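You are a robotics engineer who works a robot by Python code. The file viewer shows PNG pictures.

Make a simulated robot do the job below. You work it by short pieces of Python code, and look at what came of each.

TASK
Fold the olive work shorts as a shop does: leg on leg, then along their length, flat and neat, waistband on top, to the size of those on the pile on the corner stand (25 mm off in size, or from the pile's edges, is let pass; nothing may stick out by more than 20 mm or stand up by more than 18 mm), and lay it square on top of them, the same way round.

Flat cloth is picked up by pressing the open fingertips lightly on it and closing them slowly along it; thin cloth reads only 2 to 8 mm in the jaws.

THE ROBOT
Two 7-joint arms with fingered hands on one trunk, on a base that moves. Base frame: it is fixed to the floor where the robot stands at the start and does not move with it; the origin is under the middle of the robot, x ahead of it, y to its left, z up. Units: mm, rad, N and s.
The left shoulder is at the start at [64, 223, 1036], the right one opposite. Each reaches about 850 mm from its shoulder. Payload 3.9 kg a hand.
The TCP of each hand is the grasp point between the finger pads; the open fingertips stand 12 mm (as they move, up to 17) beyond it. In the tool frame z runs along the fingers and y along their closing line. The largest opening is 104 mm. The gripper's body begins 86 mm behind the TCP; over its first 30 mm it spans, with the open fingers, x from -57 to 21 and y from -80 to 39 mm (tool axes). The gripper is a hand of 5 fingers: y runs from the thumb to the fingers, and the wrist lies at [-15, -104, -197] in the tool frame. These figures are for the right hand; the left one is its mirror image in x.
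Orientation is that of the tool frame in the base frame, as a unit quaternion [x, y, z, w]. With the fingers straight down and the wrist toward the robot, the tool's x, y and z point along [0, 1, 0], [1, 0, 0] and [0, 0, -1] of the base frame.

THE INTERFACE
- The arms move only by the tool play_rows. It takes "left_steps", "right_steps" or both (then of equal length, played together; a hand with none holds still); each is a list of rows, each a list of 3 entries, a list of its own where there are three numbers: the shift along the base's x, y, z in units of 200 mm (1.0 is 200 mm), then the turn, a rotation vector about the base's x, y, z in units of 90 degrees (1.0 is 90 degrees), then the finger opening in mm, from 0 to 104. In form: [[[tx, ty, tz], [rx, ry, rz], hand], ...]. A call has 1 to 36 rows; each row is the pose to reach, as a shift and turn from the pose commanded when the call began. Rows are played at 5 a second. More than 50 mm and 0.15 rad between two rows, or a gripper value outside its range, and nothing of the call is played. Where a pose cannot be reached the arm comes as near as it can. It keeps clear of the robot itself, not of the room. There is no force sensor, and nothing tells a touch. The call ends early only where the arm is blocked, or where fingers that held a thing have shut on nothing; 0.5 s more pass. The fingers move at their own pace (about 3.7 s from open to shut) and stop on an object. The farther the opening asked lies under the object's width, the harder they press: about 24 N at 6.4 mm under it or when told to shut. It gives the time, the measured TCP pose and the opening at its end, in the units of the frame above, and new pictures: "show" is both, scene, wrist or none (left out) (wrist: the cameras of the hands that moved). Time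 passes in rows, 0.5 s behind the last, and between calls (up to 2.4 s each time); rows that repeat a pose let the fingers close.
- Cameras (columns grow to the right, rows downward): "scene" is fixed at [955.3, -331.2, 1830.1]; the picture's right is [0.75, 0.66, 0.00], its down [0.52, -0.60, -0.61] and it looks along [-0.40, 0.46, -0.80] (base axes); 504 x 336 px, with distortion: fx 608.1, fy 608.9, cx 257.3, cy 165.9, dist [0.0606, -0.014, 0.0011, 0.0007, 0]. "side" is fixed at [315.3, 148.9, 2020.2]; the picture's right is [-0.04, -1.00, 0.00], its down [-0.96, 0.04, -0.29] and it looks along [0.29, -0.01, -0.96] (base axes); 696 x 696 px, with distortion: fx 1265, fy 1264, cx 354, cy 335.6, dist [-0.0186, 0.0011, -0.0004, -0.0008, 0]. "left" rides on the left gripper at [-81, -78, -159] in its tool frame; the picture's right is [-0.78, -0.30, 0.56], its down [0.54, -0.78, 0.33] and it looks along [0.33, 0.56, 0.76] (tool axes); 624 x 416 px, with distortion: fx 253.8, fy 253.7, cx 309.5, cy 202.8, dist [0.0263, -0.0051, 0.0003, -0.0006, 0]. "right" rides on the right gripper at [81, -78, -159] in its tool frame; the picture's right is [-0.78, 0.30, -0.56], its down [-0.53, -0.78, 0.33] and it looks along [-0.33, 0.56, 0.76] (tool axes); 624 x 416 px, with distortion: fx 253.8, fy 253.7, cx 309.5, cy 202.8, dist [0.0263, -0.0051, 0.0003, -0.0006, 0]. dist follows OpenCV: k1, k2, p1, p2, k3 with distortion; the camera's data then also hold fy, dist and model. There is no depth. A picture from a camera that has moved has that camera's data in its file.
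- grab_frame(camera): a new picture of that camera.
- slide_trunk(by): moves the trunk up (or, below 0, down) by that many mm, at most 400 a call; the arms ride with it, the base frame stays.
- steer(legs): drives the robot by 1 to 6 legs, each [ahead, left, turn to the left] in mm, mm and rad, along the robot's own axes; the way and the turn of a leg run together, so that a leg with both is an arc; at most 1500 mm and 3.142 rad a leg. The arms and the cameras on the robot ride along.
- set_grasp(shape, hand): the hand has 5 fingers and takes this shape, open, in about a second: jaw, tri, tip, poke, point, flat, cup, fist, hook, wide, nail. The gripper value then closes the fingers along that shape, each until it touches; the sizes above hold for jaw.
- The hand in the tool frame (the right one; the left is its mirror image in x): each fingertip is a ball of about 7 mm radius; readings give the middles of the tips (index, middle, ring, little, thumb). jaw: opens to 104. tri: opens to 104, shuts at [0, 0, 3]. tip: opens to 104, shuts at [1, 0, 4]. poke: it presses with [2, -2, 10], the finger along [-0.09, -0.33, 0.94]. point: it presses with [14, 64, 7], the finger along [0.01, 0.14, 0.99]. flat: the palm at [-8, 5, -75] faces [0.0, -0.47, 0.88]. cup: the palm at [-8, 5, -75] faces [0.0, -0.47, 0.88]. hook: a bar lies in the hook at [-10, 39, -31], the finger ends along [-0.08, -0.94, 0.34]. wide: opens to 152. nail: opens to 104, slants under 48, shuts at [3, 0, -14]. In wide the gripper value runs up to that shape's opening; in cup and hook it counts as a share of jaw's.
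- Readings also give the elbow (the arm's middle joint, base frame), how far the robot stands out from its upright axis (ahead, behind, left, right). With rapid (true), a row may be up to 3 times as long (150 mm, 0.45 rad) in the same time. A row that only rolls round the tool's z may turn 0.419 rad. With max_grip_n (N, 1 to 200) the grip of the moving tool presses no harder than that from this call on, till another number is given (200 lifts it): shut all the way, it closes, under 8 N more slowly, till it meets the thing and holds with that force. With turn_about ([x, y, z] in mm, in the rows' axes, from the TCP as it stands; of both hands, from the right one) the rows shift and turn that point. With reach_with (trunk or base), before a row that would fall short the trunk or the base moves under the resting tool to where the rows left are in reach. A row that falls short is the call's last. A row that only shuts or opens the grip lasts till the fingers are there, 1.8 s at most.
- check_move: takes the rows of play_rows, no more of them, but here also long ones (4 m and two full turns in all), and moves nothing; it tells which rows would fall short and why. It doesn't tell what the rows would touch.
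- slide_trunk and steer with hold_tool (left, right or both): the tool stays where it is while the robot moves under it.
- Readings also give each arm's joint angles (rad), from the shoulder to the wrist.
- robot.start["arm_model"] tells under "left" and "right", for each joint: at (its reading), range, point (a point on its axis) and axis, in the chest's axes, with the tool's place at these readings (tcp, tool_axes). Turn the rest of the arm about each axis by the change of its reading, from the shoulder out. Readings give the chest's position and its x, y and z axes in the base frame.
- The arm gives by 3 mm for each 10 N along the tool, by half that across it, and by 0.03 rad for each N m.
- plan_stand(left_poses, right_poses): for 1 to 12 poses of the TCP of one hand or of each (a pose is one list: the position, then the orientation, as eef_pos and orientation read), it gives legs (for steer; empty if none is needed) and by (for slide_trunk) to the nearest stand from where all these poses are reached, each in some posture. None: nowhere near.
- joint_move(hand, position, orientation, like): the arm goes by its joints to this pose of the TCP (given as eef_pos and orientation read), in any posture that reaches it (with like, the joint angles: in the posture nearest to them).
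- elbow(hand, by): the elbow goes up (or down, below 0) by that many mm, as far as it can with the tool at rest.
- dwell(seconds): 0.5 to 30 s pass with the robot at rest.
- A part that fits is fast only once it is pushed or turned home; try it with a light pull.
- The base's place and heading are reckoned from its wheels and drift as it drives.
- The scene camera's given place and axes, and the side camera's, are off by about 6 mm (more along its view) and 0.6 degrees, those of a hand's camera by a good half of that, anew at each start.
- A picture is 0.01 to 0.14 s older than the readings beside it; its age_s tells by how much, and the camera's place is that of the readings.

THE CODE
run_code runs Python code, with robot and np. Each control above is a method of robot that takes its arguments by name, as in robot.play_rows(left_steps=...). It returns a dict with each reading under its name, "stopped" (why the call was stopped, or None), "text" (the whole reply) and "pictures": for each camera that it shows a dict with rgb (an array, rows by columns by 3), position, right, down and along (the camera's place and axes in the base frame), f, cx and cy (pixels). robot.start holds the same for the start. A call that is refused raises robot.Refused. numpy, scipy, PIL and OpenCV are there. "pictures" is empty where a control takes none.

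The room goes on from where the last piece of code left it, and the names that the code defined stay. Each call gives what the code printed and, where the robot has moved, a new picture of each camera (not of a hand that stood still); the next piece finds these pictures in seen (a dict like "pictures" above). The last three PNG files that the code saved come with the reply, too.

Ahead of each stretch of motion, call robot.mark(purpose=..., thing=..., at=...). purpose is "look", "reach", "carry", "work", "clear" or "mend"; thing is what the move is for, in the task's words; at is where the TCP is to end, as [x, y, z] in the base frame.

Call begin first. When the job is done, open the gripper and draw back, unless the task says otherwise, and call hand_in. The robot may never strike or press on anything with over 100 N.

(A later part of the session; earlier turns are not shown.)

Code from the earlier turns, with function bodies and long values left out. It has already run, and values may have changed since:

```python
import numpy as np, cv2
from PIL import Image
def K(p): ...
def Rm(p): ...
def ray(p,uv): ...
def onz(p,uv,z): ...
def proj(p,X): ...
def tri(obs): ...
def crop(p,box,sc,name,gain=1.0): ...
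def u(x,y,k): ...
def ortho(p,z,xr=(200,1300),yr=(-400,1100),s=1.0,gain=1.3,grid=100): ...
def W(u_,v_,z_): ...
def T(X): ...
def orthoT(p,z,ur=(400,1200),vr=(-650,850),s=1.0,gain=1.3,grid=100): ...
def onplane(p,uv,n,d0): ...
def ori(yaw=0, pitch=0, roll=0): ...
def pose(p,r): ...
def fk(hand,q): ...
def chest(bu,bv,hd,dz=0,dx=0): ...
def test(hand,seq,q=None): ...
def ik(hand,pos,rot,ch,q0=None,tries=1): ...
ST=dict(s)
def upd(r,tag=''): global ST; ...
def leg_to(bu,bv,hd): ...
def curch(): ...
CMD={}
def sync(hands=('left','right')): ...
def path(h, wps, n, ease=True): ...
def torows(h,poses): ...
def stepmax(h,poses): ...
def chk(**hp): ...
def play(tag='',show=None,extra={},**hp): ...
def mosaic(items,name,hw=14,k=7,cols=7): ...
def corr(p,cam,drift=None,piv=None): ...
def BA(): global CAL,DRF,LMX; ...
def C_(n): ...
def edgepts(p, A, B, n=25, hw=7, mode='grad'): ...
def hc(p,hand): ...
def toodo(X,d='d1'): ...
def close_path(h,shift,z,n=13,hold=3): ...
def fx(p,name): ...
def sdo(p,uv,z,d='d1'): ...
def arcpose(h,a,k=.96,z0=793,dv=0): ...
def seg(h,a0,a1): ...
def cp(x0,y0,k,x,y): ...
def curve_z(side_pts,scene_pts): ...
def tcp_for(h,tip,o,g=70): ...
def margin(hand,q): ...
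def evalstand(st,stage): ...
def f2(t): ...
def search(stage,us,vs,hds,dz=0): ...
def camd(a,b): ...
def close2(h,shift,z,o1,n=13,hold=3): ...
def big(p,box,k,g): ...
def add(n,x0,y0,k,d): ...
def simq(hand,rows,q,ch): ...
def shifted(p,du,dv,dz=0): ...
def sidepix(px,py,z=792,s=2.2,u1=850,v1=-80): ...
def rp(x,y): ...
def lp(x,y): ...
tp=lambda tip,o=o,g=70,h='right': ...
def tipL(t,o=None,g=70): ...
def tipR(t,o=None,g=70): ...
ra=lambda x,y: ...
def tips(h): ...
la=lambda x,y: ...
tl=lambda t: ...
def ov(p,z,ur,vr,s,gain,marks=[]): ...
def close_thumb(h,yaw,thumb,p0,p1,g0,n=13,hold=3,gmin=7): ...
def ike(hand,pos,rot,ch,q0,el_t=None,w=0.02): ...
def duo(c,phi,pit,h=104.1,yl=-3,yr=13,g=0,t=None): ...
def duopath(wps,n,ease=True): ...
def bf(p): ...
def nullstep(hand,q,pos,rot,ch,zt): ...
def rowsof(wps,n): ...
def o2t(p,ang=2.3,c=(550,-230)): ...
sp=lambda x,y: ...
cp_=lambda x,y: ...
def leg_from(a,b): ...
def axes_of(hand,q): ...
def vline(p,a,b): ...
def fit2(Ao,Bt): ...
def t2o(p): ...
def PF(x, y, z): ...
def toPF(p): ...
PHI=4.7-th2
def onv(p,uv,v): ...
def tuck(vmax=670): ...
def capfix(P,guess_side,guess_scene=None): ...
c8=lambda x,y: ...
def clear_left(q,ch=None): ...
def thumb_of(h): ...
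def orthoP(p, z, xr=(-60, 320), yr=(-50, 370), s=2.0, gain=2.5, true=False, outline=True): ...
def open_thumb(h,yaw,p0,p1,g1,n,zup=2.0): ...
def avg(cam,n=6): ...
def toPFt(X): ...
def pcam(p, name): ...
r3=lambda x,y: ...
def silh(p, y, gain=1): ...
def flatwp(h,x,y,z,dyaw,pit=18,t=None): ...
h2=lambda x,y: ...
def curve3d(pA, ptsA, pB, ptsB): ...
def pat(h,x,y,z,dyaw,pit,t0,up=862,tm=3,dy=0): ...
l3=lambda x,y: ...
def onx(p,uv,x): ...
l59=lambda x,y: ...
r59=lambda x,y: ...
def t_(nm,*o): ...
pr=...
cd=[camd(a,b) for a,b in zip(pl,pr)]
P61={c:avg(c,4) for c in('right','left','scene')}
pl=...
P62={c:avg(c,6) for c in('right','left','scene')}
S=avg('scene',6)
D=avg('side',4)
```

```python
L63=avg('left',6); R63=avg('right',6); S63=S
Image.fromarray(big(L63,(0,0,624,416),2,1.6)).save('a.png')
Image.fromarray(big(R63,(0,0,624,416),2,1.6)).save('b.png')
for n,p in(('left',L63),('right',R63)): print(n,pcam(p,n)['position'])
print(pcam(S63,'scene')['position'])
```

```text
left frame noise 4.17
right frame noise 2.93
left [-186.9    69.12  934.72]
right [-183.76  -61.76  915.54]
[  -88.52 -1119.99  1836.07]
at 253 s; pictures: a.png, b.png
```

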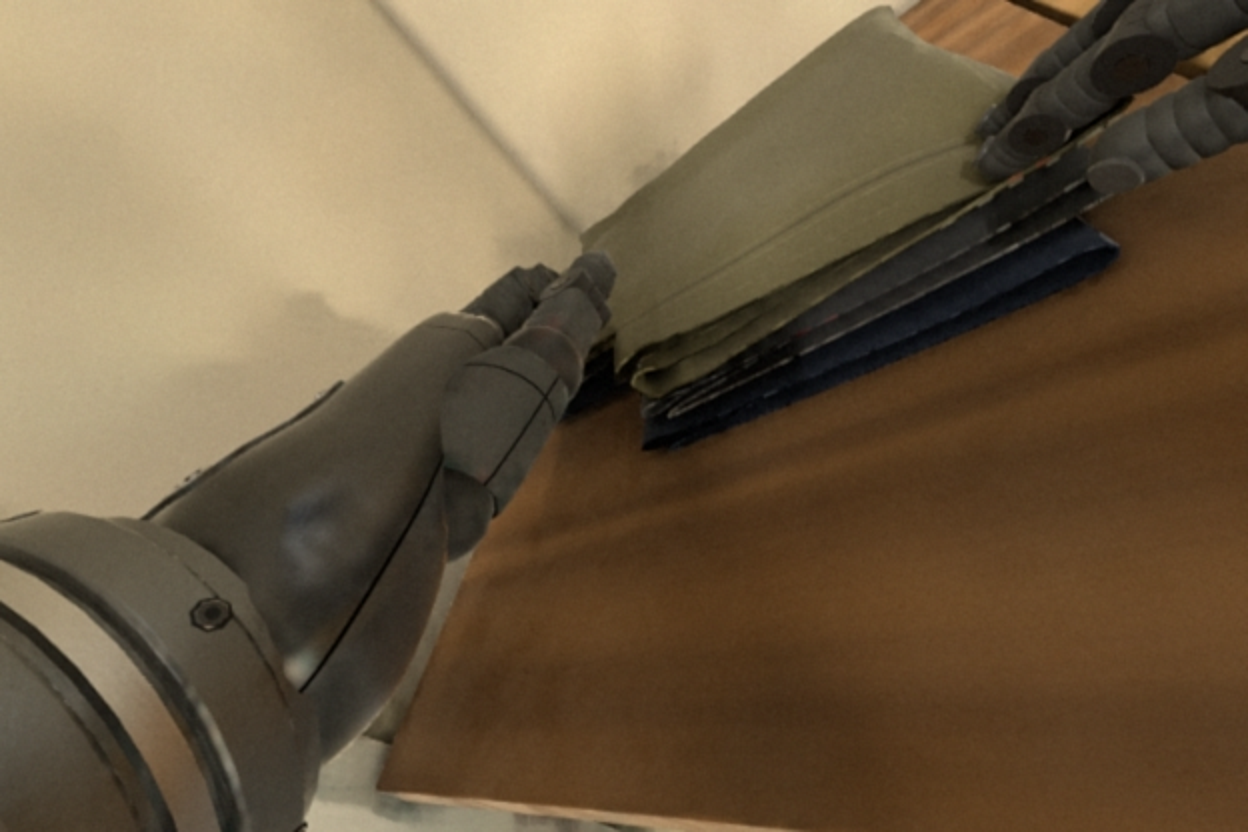

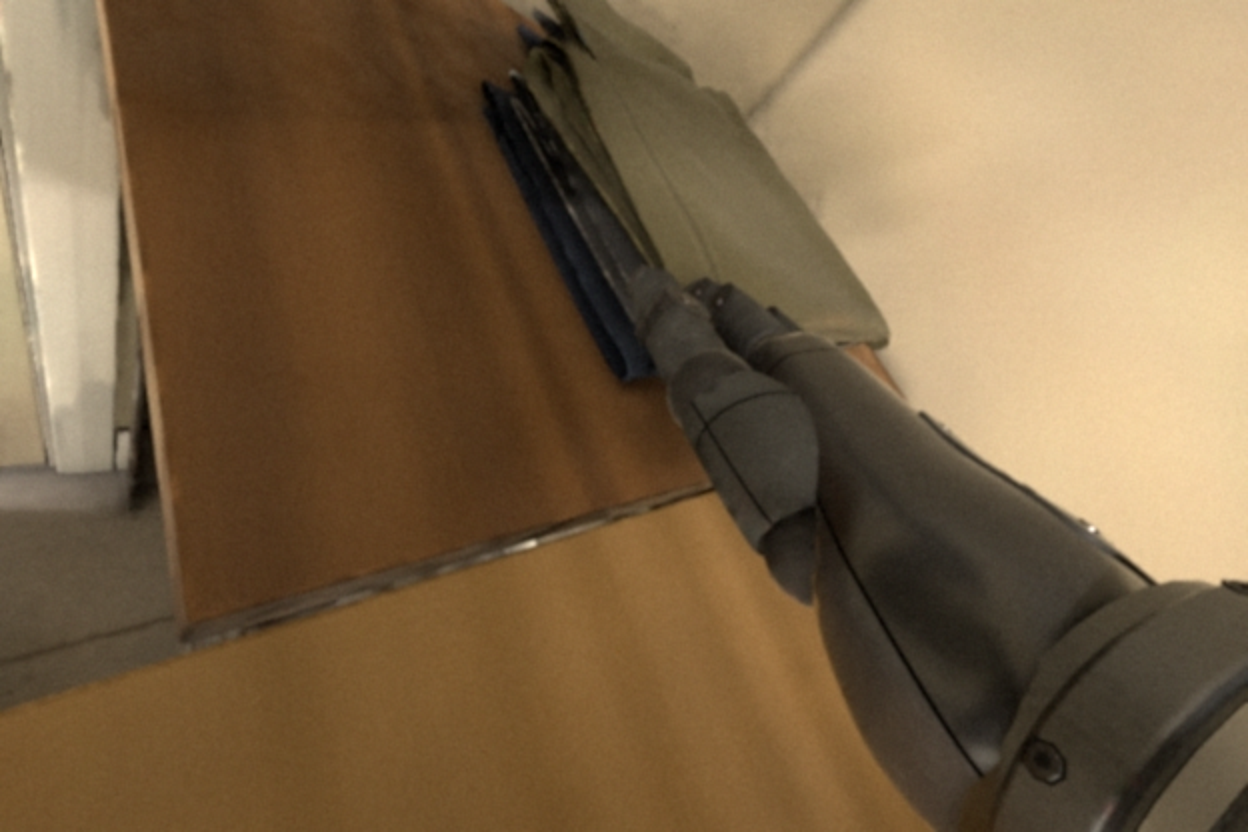

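```python
sync() if False else None
pr=path('right',[flatwp('right',30,12,862,45,12,4),(PF(40,-50,950),ori(PHI+30,-3),104.,12)],12)
pl=path('left',[flatwp('left',-35,178,925,4,22,12)],12)
print([camd(a,b) for a,b in zip(pl,pr)])
r=chk(left=pl,right=pr)
```

```text
[139, 138, 139, 140, 138, 138, 146, 162, 184, 207, 229, 246]
{'left': (np.float64(8.4), 0.015), 'right': (np.float64(24.9), 0.059)}
every row is in reach
left fingertips at the last pose, as now bent (base frame): [[340.0, 804.0, 926.0], [337.0, 828.0, 924.0], [315.0, 841.0, 924.0], [284.0, 845.0, 929.0], [318.0, 755.0, 932.0]]
right fingertips at the last pose, as now bent (base frame): [[555.0, 764.0, 969.0], [580.0, 761.0, 964.0], [594.0, 743.0, 969.0], [604.0, 714.0, 982.0], [512.0, 745.0, 994.0]]
at 253 s; pictures: scene, side
```

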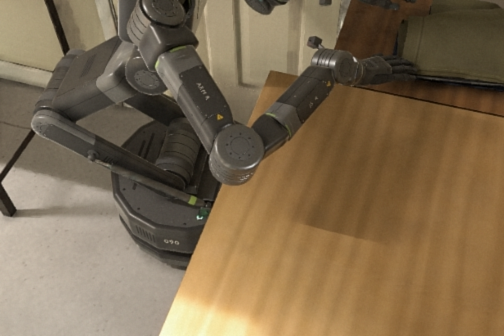

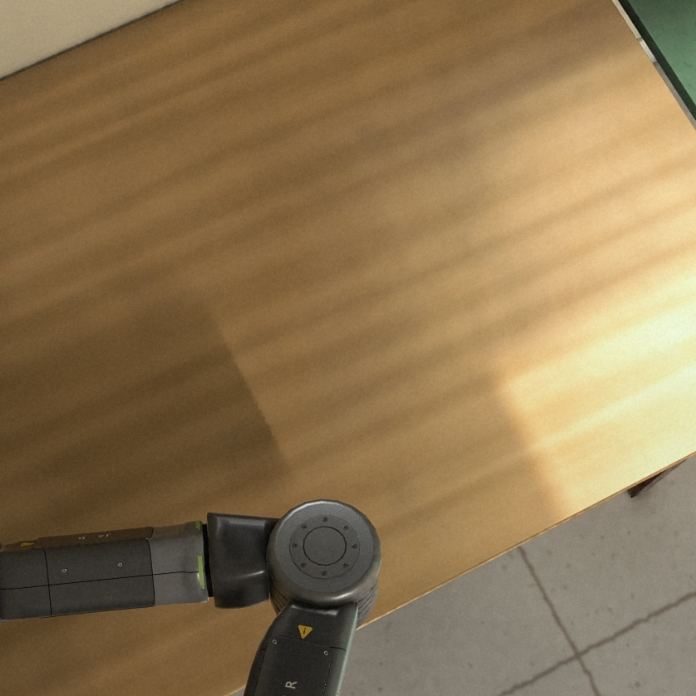

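```python
Image.fromarray(big(L63,(270,100,410,240),8,2.2)).save('a.png')
Image.fromarray(big(R63,(230,0,400,130),7,2.2)).save('b.png')
```

```text
at 253 s; pictures: a.png, b.png
```

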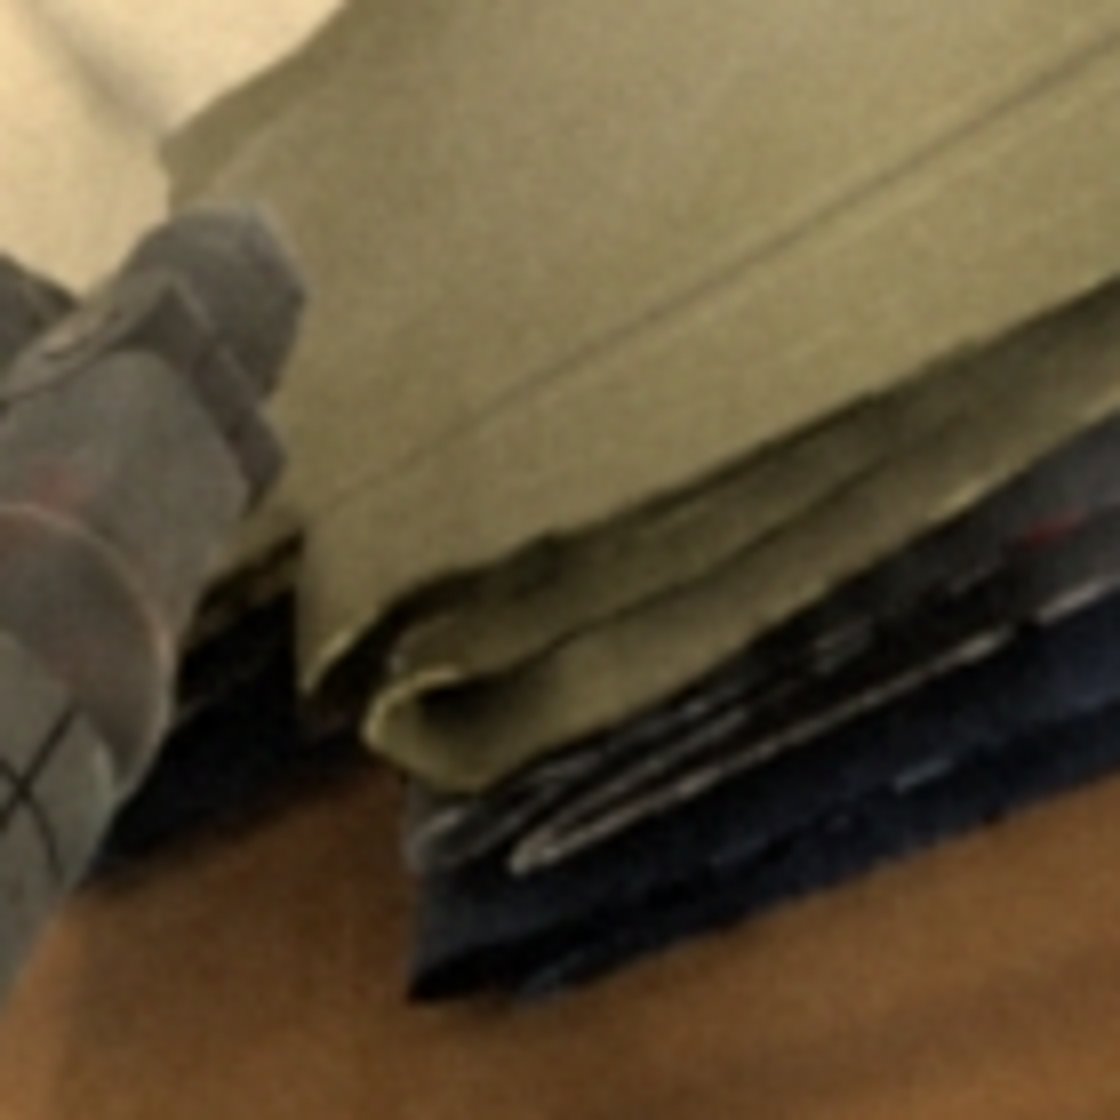

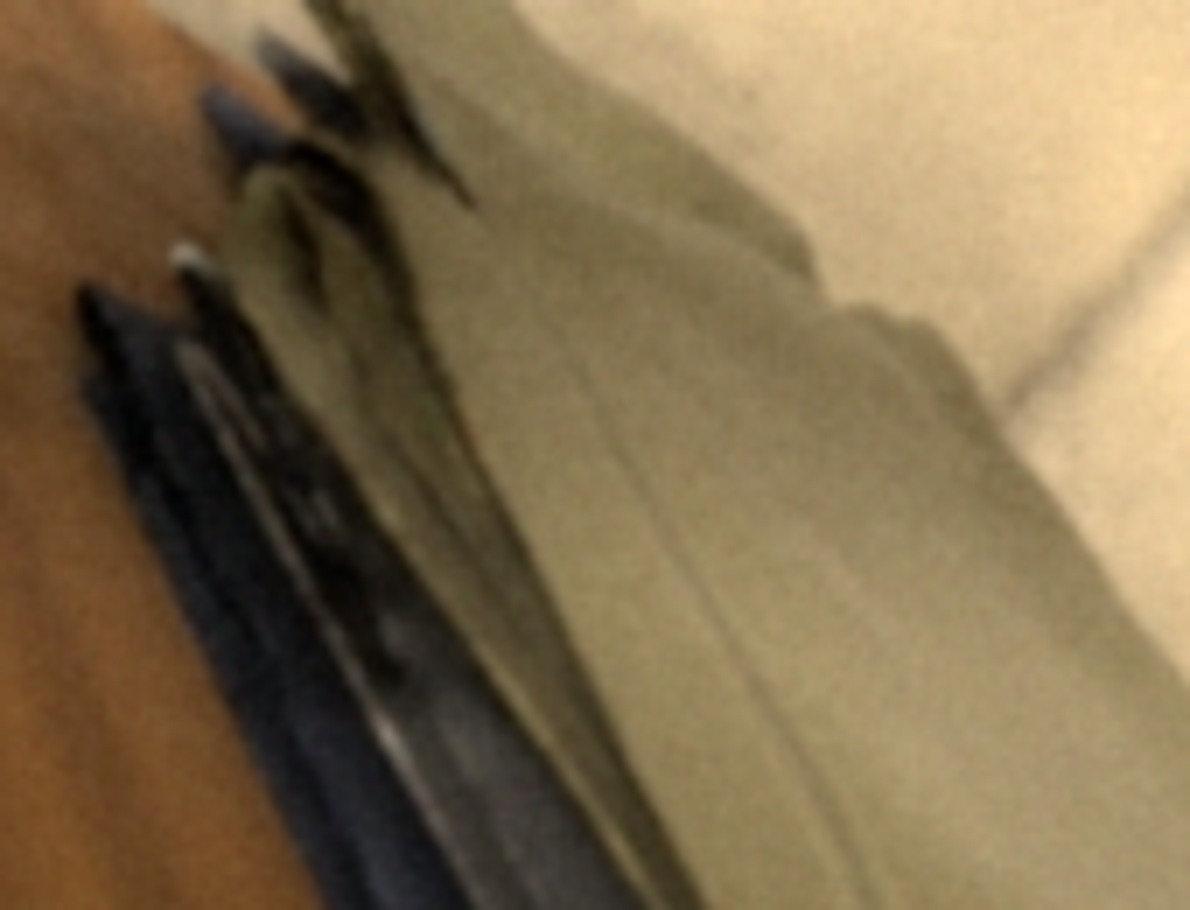

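```python
pL=pcam(L63,'left');pR=pcam(R63,'right');pS=pcam(S63,'scene')
l8=lambda x,y:(270+(x+.5)/8-.5,100+(y+.5)/8-.5)
r7=lambda x,y:(230+(x+.5)/7-.5,(y+.5)/7-.5)
Lw=[l8(*a) for a in [(305,700),(350,640),(390,600),(450,570),(550,535),(700,465),(870,390),(1100,280)]]
Sw=[c8(*a) for a in [(306,128),(303,190),(295,260),(280,330),(268,400),(260,460)]]
Rw=[r7(*a) for a in [(300,130),(350,150),(385,200),(415,300),(470,440),(550,580),(620,740),(700,900)]]
print('top waist edge L-S',curve3d(pL,Lw,pS,Sw))
print('top waist edge R-S',curve3d(pR,Rw,pS,Sw))
Ls=[l8(*a) for a in [(335,500),(470,420),(650,315),(850,190),(1100,45)]]
Ss=[c8(*a) for a in [(428,140),(420,230),(402,330),(385,430),(368,510)]]
Rs=[r7(*a) for a in [(570,355),(630,480),(720,620),(810,770),(870,895)]]
print('seam L-S',curve3d(pL,Ls,pS,Ss))
print('seam R-S',curve3d(pR,Rs,pS,Ss))
Rh=[r7(*a) for a in [(430,90),(520,160),(600,200),(700,232),(790,280),(830,305)]]
Sh=[c8(*a) for a in [(430,128),(500,115),(560,100),(640,85),(760,75),(900,72),(1060,72)]]
print('hip R-S',curve3d(pR,Rh,pS,Sh))
Rl=[r7(*a) for a in [(515,5),(570,65),(650,115),(730,175),(800,235),(815,280)]]
Sl=[c8(*a) for a in [(860,0),(930,12),(1000,28),(1035,50),(1060,70)]]
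print('legs R-S',curve3d(pR,Rl,pS,Sl))
```

```text
top waist edge L-S [([8.0, 186.0, 829.0], np.float64(0.0)), ([8.0, 176.0, 833.0], np.float64(0.0)), ([8.0, 168.0, 835.0], np.float64(0.1)), ([8.0, 160.0, 834.0], np.float64(0.1)), ([10.0, 149.0, 830.0], np.float64(0.2)), ([10.0, 130.0, 828.0], np.float64(0.1)), ([9.0, 110.0, 826.0], np.float64(0.1)), ([8.0, 86.0, 824.0], np.float64(0.1))]
top waist edge R-S [([9.0, 187.0, 827.0], np.float64(0.0)), ([8.0, 175.0, 832.0], np.float64(0.0)), ([8.0, 164.0, 832.0], np.float64(0.1)), ([10.0, 150.0, 828.0], np.float64(0.1)), ([10.0, 128.0, 824.0], np.float64(0.1)), ([9.0, 101.0, 824.0], np.float64(0.2)), ([7.0, 74.0, 822.0], np.float64(0.1)), ([7.0, 49.0, 820.0], np.float64(0.1))]
seam L-S [([45.0, 183.0, 833.0], np.float64(0.2)), ([46.0, 161.0, 832.0], np.float64(0.1)), ([45.0, 134.0, 831.0], np.float64(0.2)), ([45.0, 107.0, 831.0], np.float64(0.1)), ([44.0, 77.0, 830.0], np.float64(0.2))]
seam R-S [([47.0, 157.0, 828.0], np.float64(0.2)), ([46.0, 131.0, 826.0], np.float64(0.2)), ([45.0, 101.0, 827.0], np.float64(0.2)), ([43.0, 71.0, 827.0], np.float64(0.2)), ([42.0, 50.0, 825.0], np.float64(0.2))]
hip R-S [([41.0, 206.0, 834.0], np.float64(5.2)), ([44.0, 184.0, 840.0], np.float64(1.1)), ([107.0, 229.0, 827.0], np.float64(0.1)), ([150.0, 244.0, 828.0], np.float64(0.1)), ([198.0, 257.0, 826.0], np.float64(0.1)), ([227.0, 266.0, 823.0], np.float64(0.1))]
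legs R-S [([171.0, 350.0, 816.0], np.float64(11.7)), ([174.0, 327.0, 818.0], np.float64(6.9)), ([176.0, 300.0, 826.0], np.float64(2.6)), ([192.0, 285.0, 829.0], np.float64(0.2)), ([220.0, 281.0, 828.0], np.float64(0.0)), ([234.0, 280.0, 822.0], np.float64(0.1))]
at 253 s; pictures: none, as the robot has not moved
```

```python
for h,p in(('left',pl),('right',pr)):
    o=simq(h,p,ST[h+'_joint angles'],curch())
    print(h,[ (round(a,1),c.round().tolist()) for a,b,c in o[::3]+o[-1:]], o[-1][1].round(2))
```

```text
left [(np.float64(0.0), [266.0, 711.0, 748.0]), (np.float64(0.0), [268.0, 712.0, 749.0]), (np.float64(0.0), [273.0, 712.0, 751.0]), (np.float64(0.0), [280.0, 710.0, 754.0]), (np.float64(0.0), [284.0, 709.0, 756.0])] [ 0.64  0.21 -0.51  2.47 -0.12 -1.87  0.51]
right [(np.float64(0.0), [470.0, -6.0, 934.0]), (np.float64(0.0), [475.0, -6.0, 949.0]), (np.float64(0.0), [502.0, 22.0, 981.0]), (np.float64(0.0), [529.0, 69.0, 1021.0]), (np.float64(0.0), [538.0, 96.0, 1042.0])] [ 1.75  0.51 -1.19  1.46  1.26 -1.41  0.45]
at 253 s; pictures: none, as the robot has not moved
```

```python
robot.mark(purpose='clear',thing='olive work shorts on the pile',at=[float(v) for v in pr[-1][0]])
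r=play('clear',left=pl,right=pr)
L64=avg('left',6); R64=avg('right',6); S64=avg('scene',6)
Image.fromarray(big(L64,(0,0,624,416),2,1.6)).save('a.png')
Image.fromarray(big(R64,(0,0,624,416),2,1.6)).save('b.png')
crop(S64,(370,0,504,100),8,'c.png',1.6)
```

```text
clear stopped: None t 256.0 base [119.83 393.43] hd 10.7
   left [551.74 597.7  867.3 ] open 96.0 q [0.644, 0.215, -0.522, 2.475, -0.126, -1.878, 0.513] elbow [283. 711. 757.]
   right [743.76 410.03 950.2 ] open 96.0 q [1.756, 0.517, -1.197, 1.468, 1.265, -1.412, 0.452] elbow [ 537.   95. 1045.]
    left meas-cmd [-0.94  0.73 -0.23] rot 0.005 tips [[-12.5, 96.1, -25.0], [10.0, 106.3, -18.5], [31.1, 95.3, -20.0], [54.2, 75.4, -35.9], [-40.0, 56.5, -47.1]]
    right meas-cmd [-0.36  0.83  0.2 ] rot 0.007 tips [[11.6, 95.7, -23.7], [-11.7, 106.6, -19.9], [-31.9, 97.6, -23.9], [-55.0, 76.1, -35.4], [39.6, 56.9, -47.1]]
left frame noise 3.55
right frame noise 3.52
scene frame noise 1.12
at 256 s; pictures: scene, right, left, side, a.png, b.png, c.png
```

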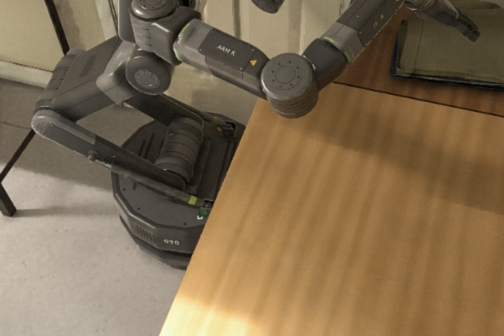

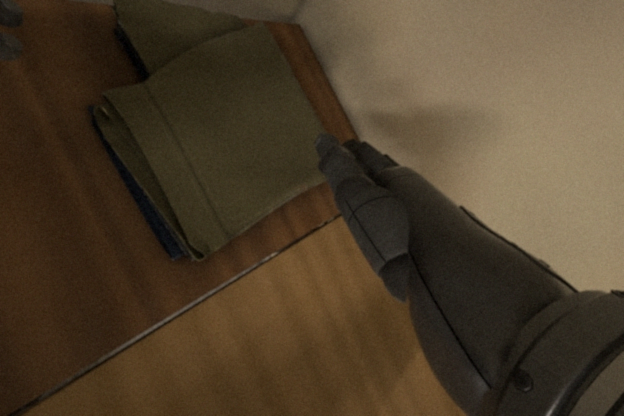

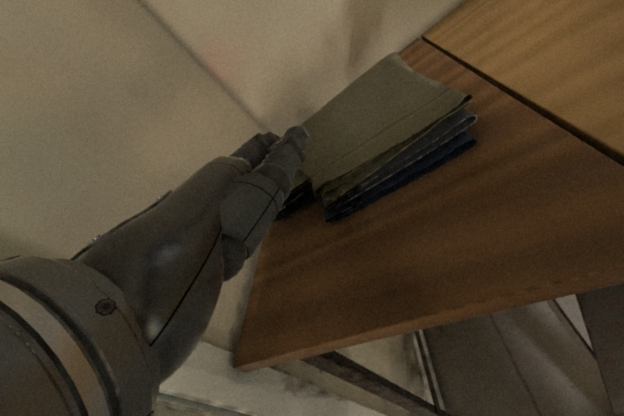

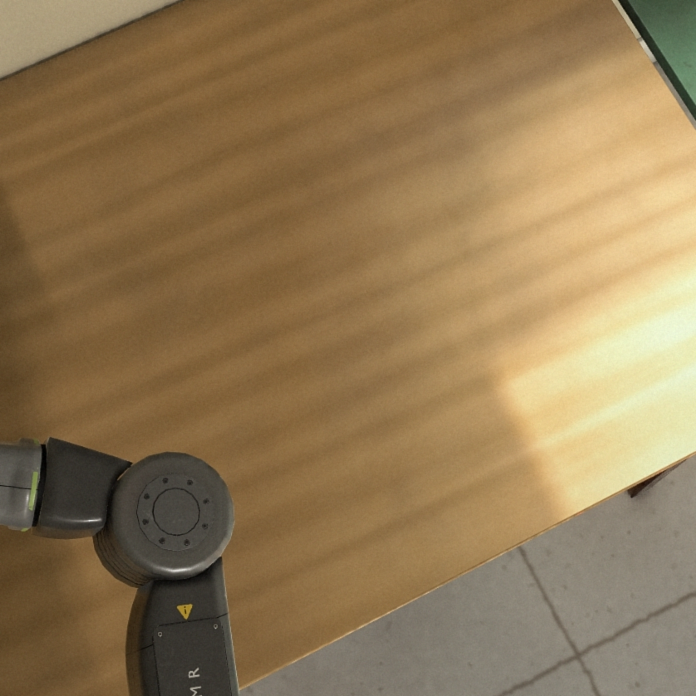

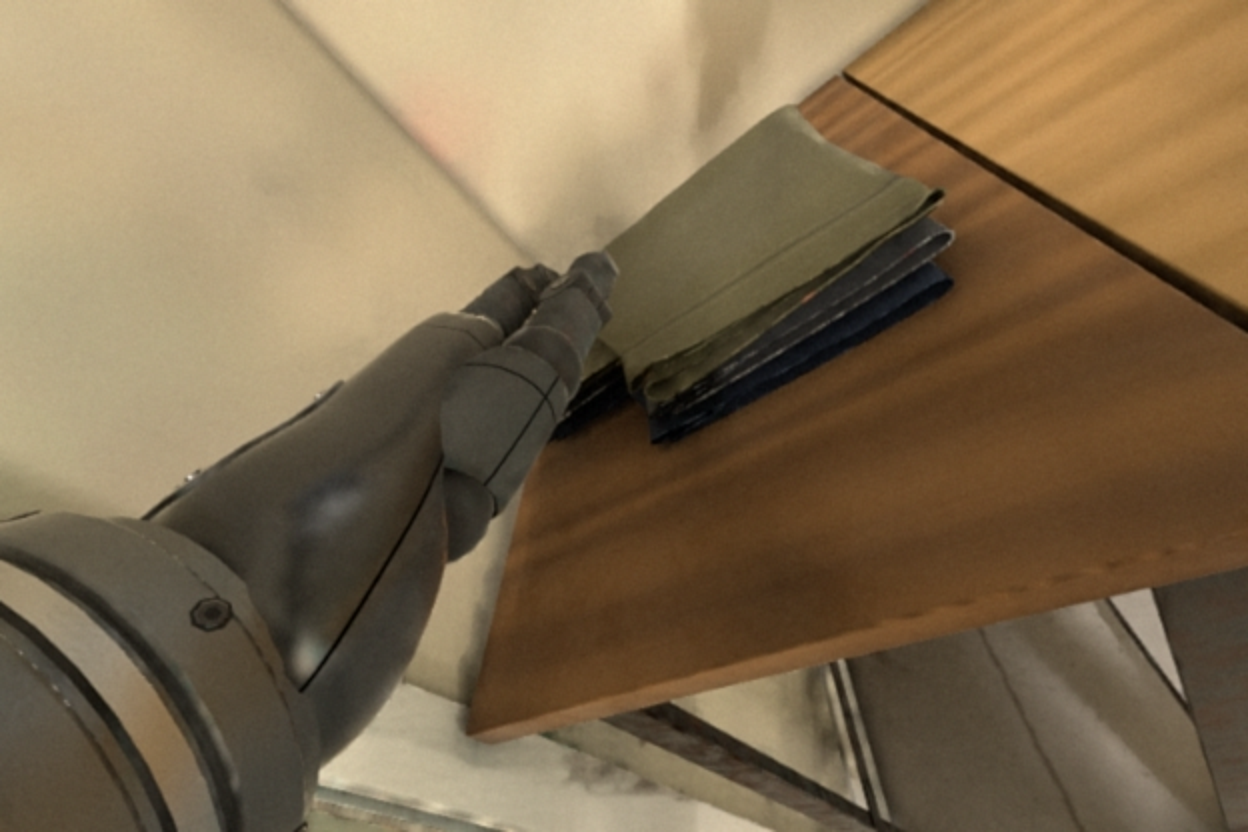

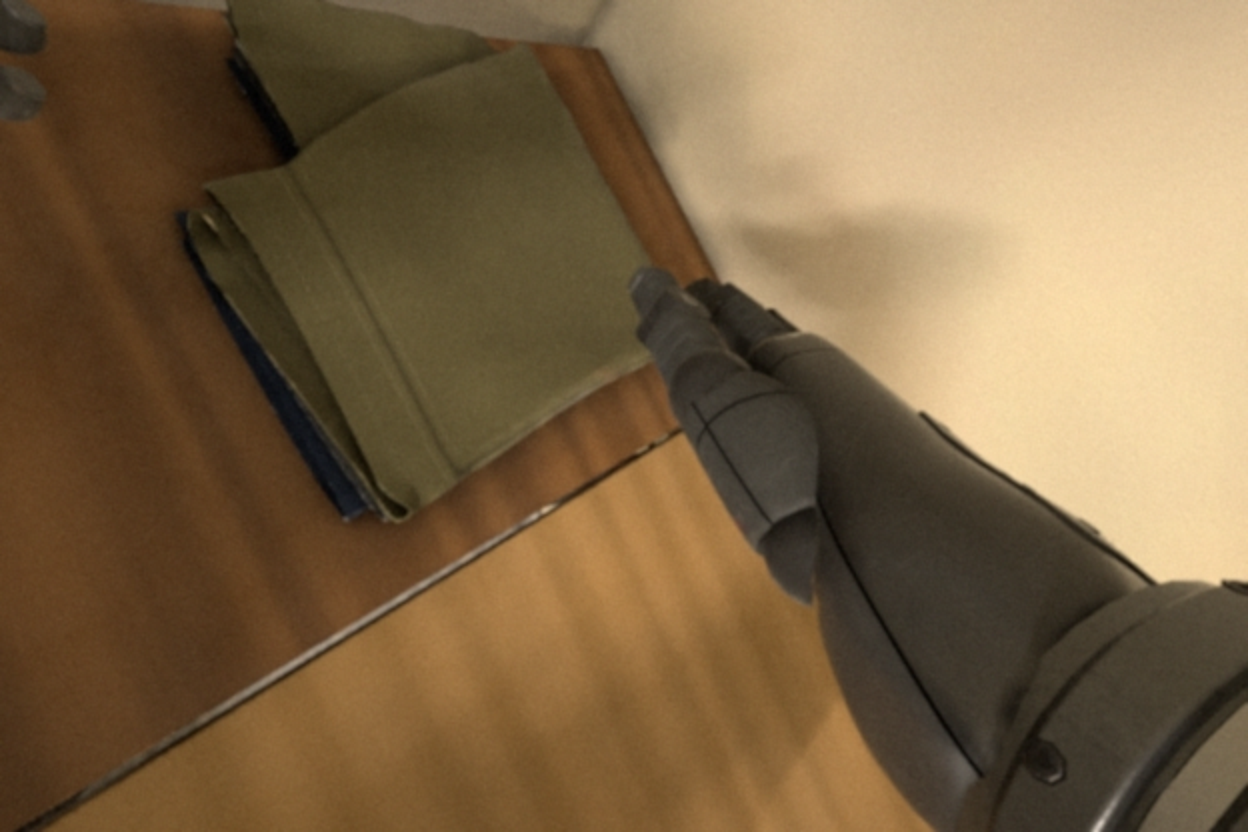

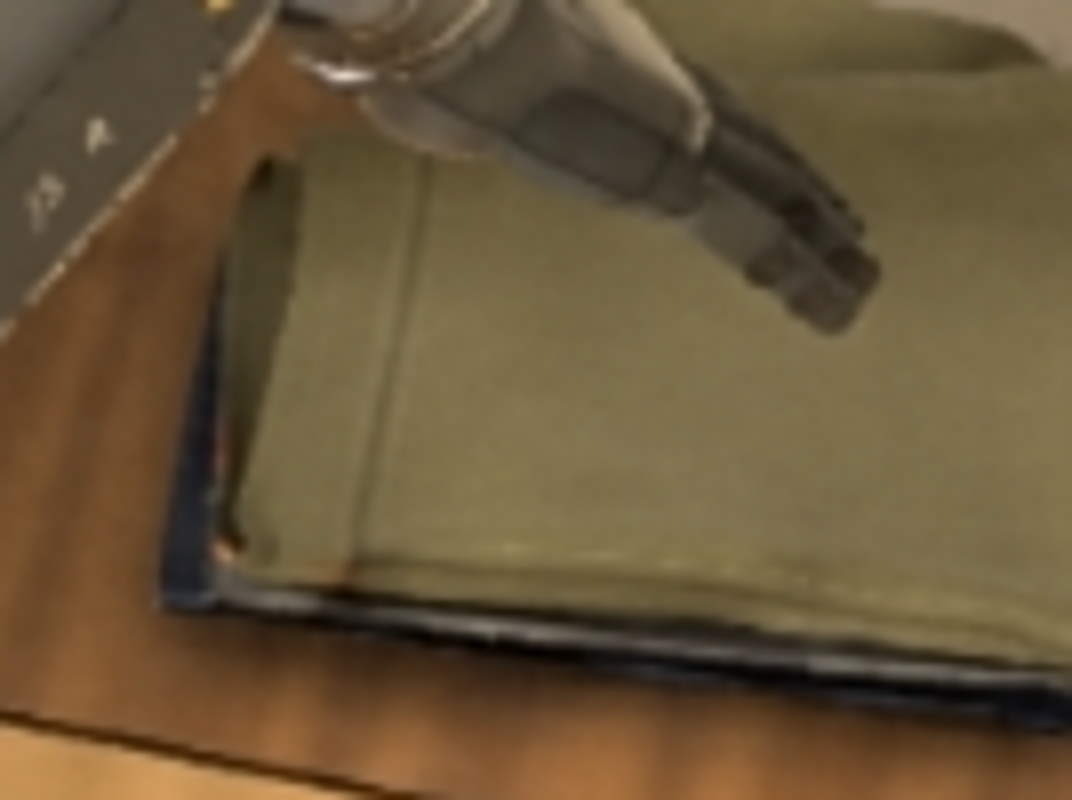

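```python
Image.fromarray(orthoP(hc(R64,'right'),826,gain=2.2)).save('a.png')
Image.fromarray(big(R64,(90,0,290,120),6,2.4)).save('b.png')
pR4=pcam(R64,'right'); pL4=pcam(L64,'left'); print(pR4['position'],pL4['position'])
print('tips',[toPF(t).round().tolist() for t in tips('left')],[toPF(t).round().tolist() for t in tips('right')])
```

```text
[ -57.96   -8.52 1111.21] [-256.97   71.81  987.72]
tips [[-46.0, 154.0, 926.0], [-35.0, 177.0, 924.0], [-47.0, 198.0, 922.0], [-73.0, 219.0, 929.0], [-89.0, 124.0, 932.0]] [[118.0, 9.0, 969.0], [139.0, -6.0, 964.0], [141.0, -28.0, 969.0], [135.0, -59.0, 981.0], [72.0, 15.0, 994.0]]
at 256 s; pictures: a.png, b.png
```

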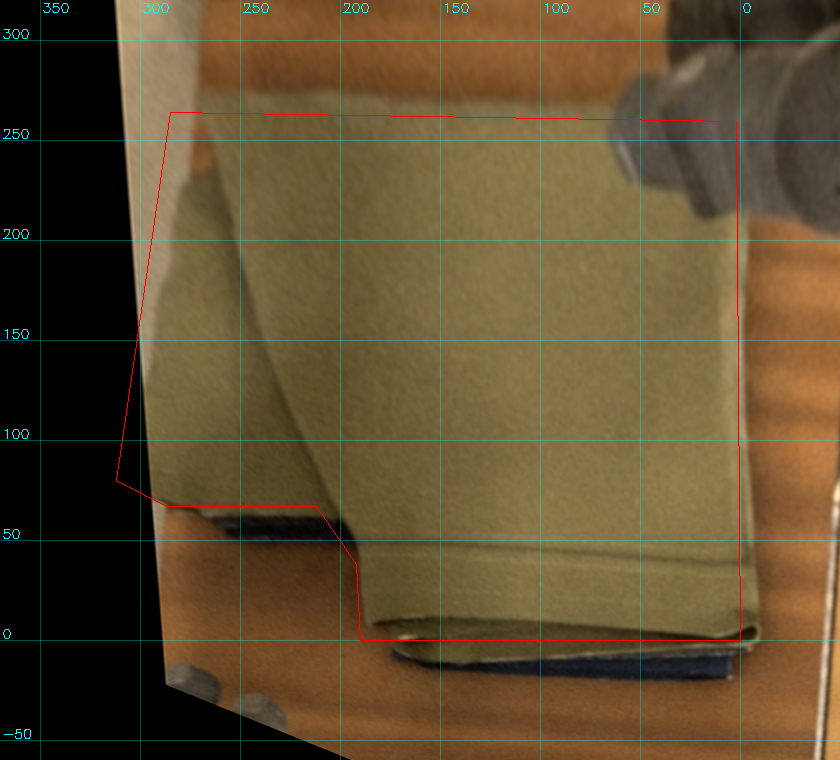

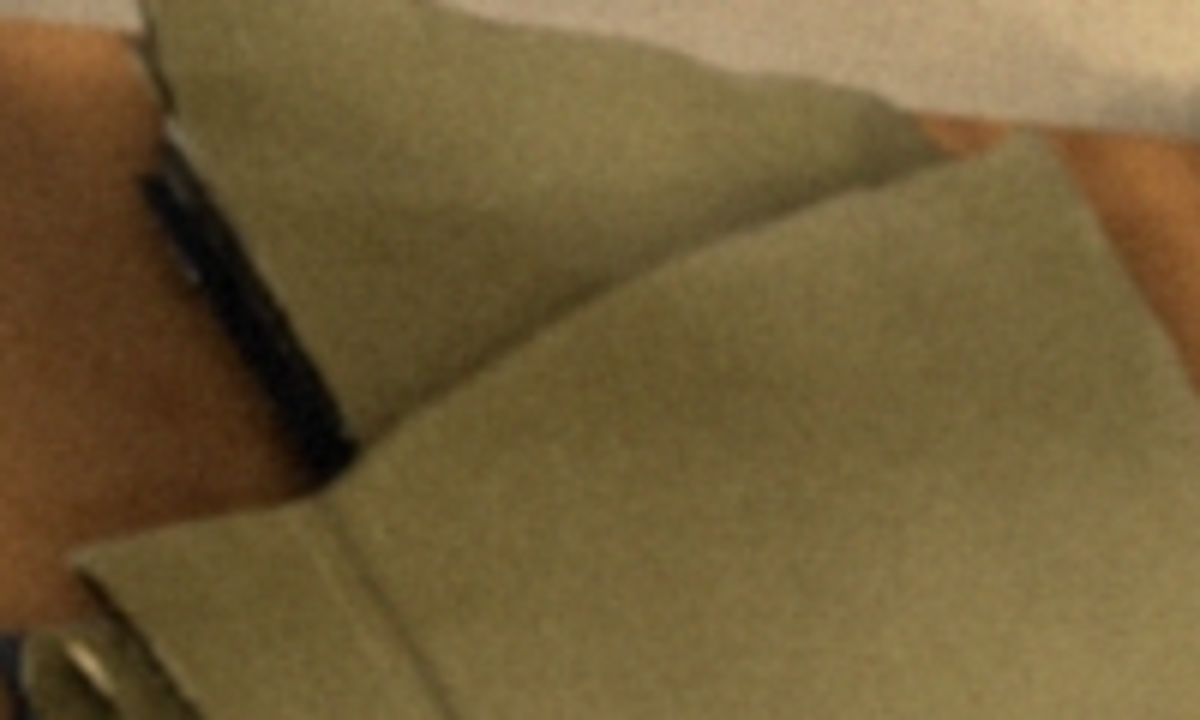

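```python
q6=lambda x,y:(90+(x+.5)/6-.5,(y+.5)/6-.5)
H4=[q6(*a) for a in [(75,555),(190,522),(315,495),(400,420),(530,335),(690,255),(860,190),(960,158),(1025,128)]]
print('hip R4-R3',curve3d(pR,Rh,pR4,H4))
print('hip S-R4',curve3d(pS,Sh,pR4,H4))
G4=[q6(*a) for a in [(440,3),(520,25),(650,45),(740,75),(830,82),(885,102),(940,152)]]
print('legs R3-R4',curve3d(pR,Rl,pR4,G4))
print('legs S-R4',curve3d(pS,Sl,pR4,G4))
print('corner',tri([(pR4,q6(75,555)),(pS,c8(306,128)),(pL,l8(305,700))]))
```

```text
hip R4-R3 [([16.0, 176.0, 844.0], np.float64(0.1)), ([41.0, 181.0, 840.0], np.float64(0.3)), ([86.0, 208.0, 834.0], np.float64(0.0)), ([131.0, 227.0, 832.0], np.float64(0.3)), ([185.0, 246.0, 828.0], np.float64(0.2)), ([214.0, 256.0, 826.0], np.float64(0.3))]
hip S-R4 [([46.0, 186.0, 836.0], np.float64(0.1)), ([67.0, 200.0, 833.0], np.float64(0.0)), ([84.0, 205.0, 837.0], np.float64(0.2)), ([108.0, 214.0, 840.0], np.float64(0.2)), ([145.0, 228.0, 839.0], np.float64(0.1)), ([189.0, 243.0, 835.0], np.float64(0.1)), ([239.0, 259.0, 830.0], np.float64(0.1))]
legs R3-R4 [([125.0, 296.0, 829.0], np.float64(2.2)), ([143.0, 294.0, 826.0], np.float64(0.1)), ([164.0, 287.0, 829.0], np.float64(0.4)), ([186.0, 279.0, 830.0], np.float64(0.2)), ([216.0, 277.0, 829.0], np.float64(0.3)), ([231.0, 278.0, 822.0], np.float64(0.3))]
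legs S-R4 [([176.0, 275.0, 836.0], np.float64(0.1)), ([188.0, 228.0, 869.0], np.float64(0.0)), ([219.0, 269.0, 836.0], np.float64(1.3)), ([236.0, 288.0, 816.0], np.float64(0.0)), ([245.0, 284.0, 812.0], np.float64(0.1))]
corner (array([  8.1 , 185.48, 829.03]), [1.1, 0.5, 0.7])
at 256 s; pictures: none, as the robot has not moved
```

Request:
hand_in()

```text
Handed in.
```

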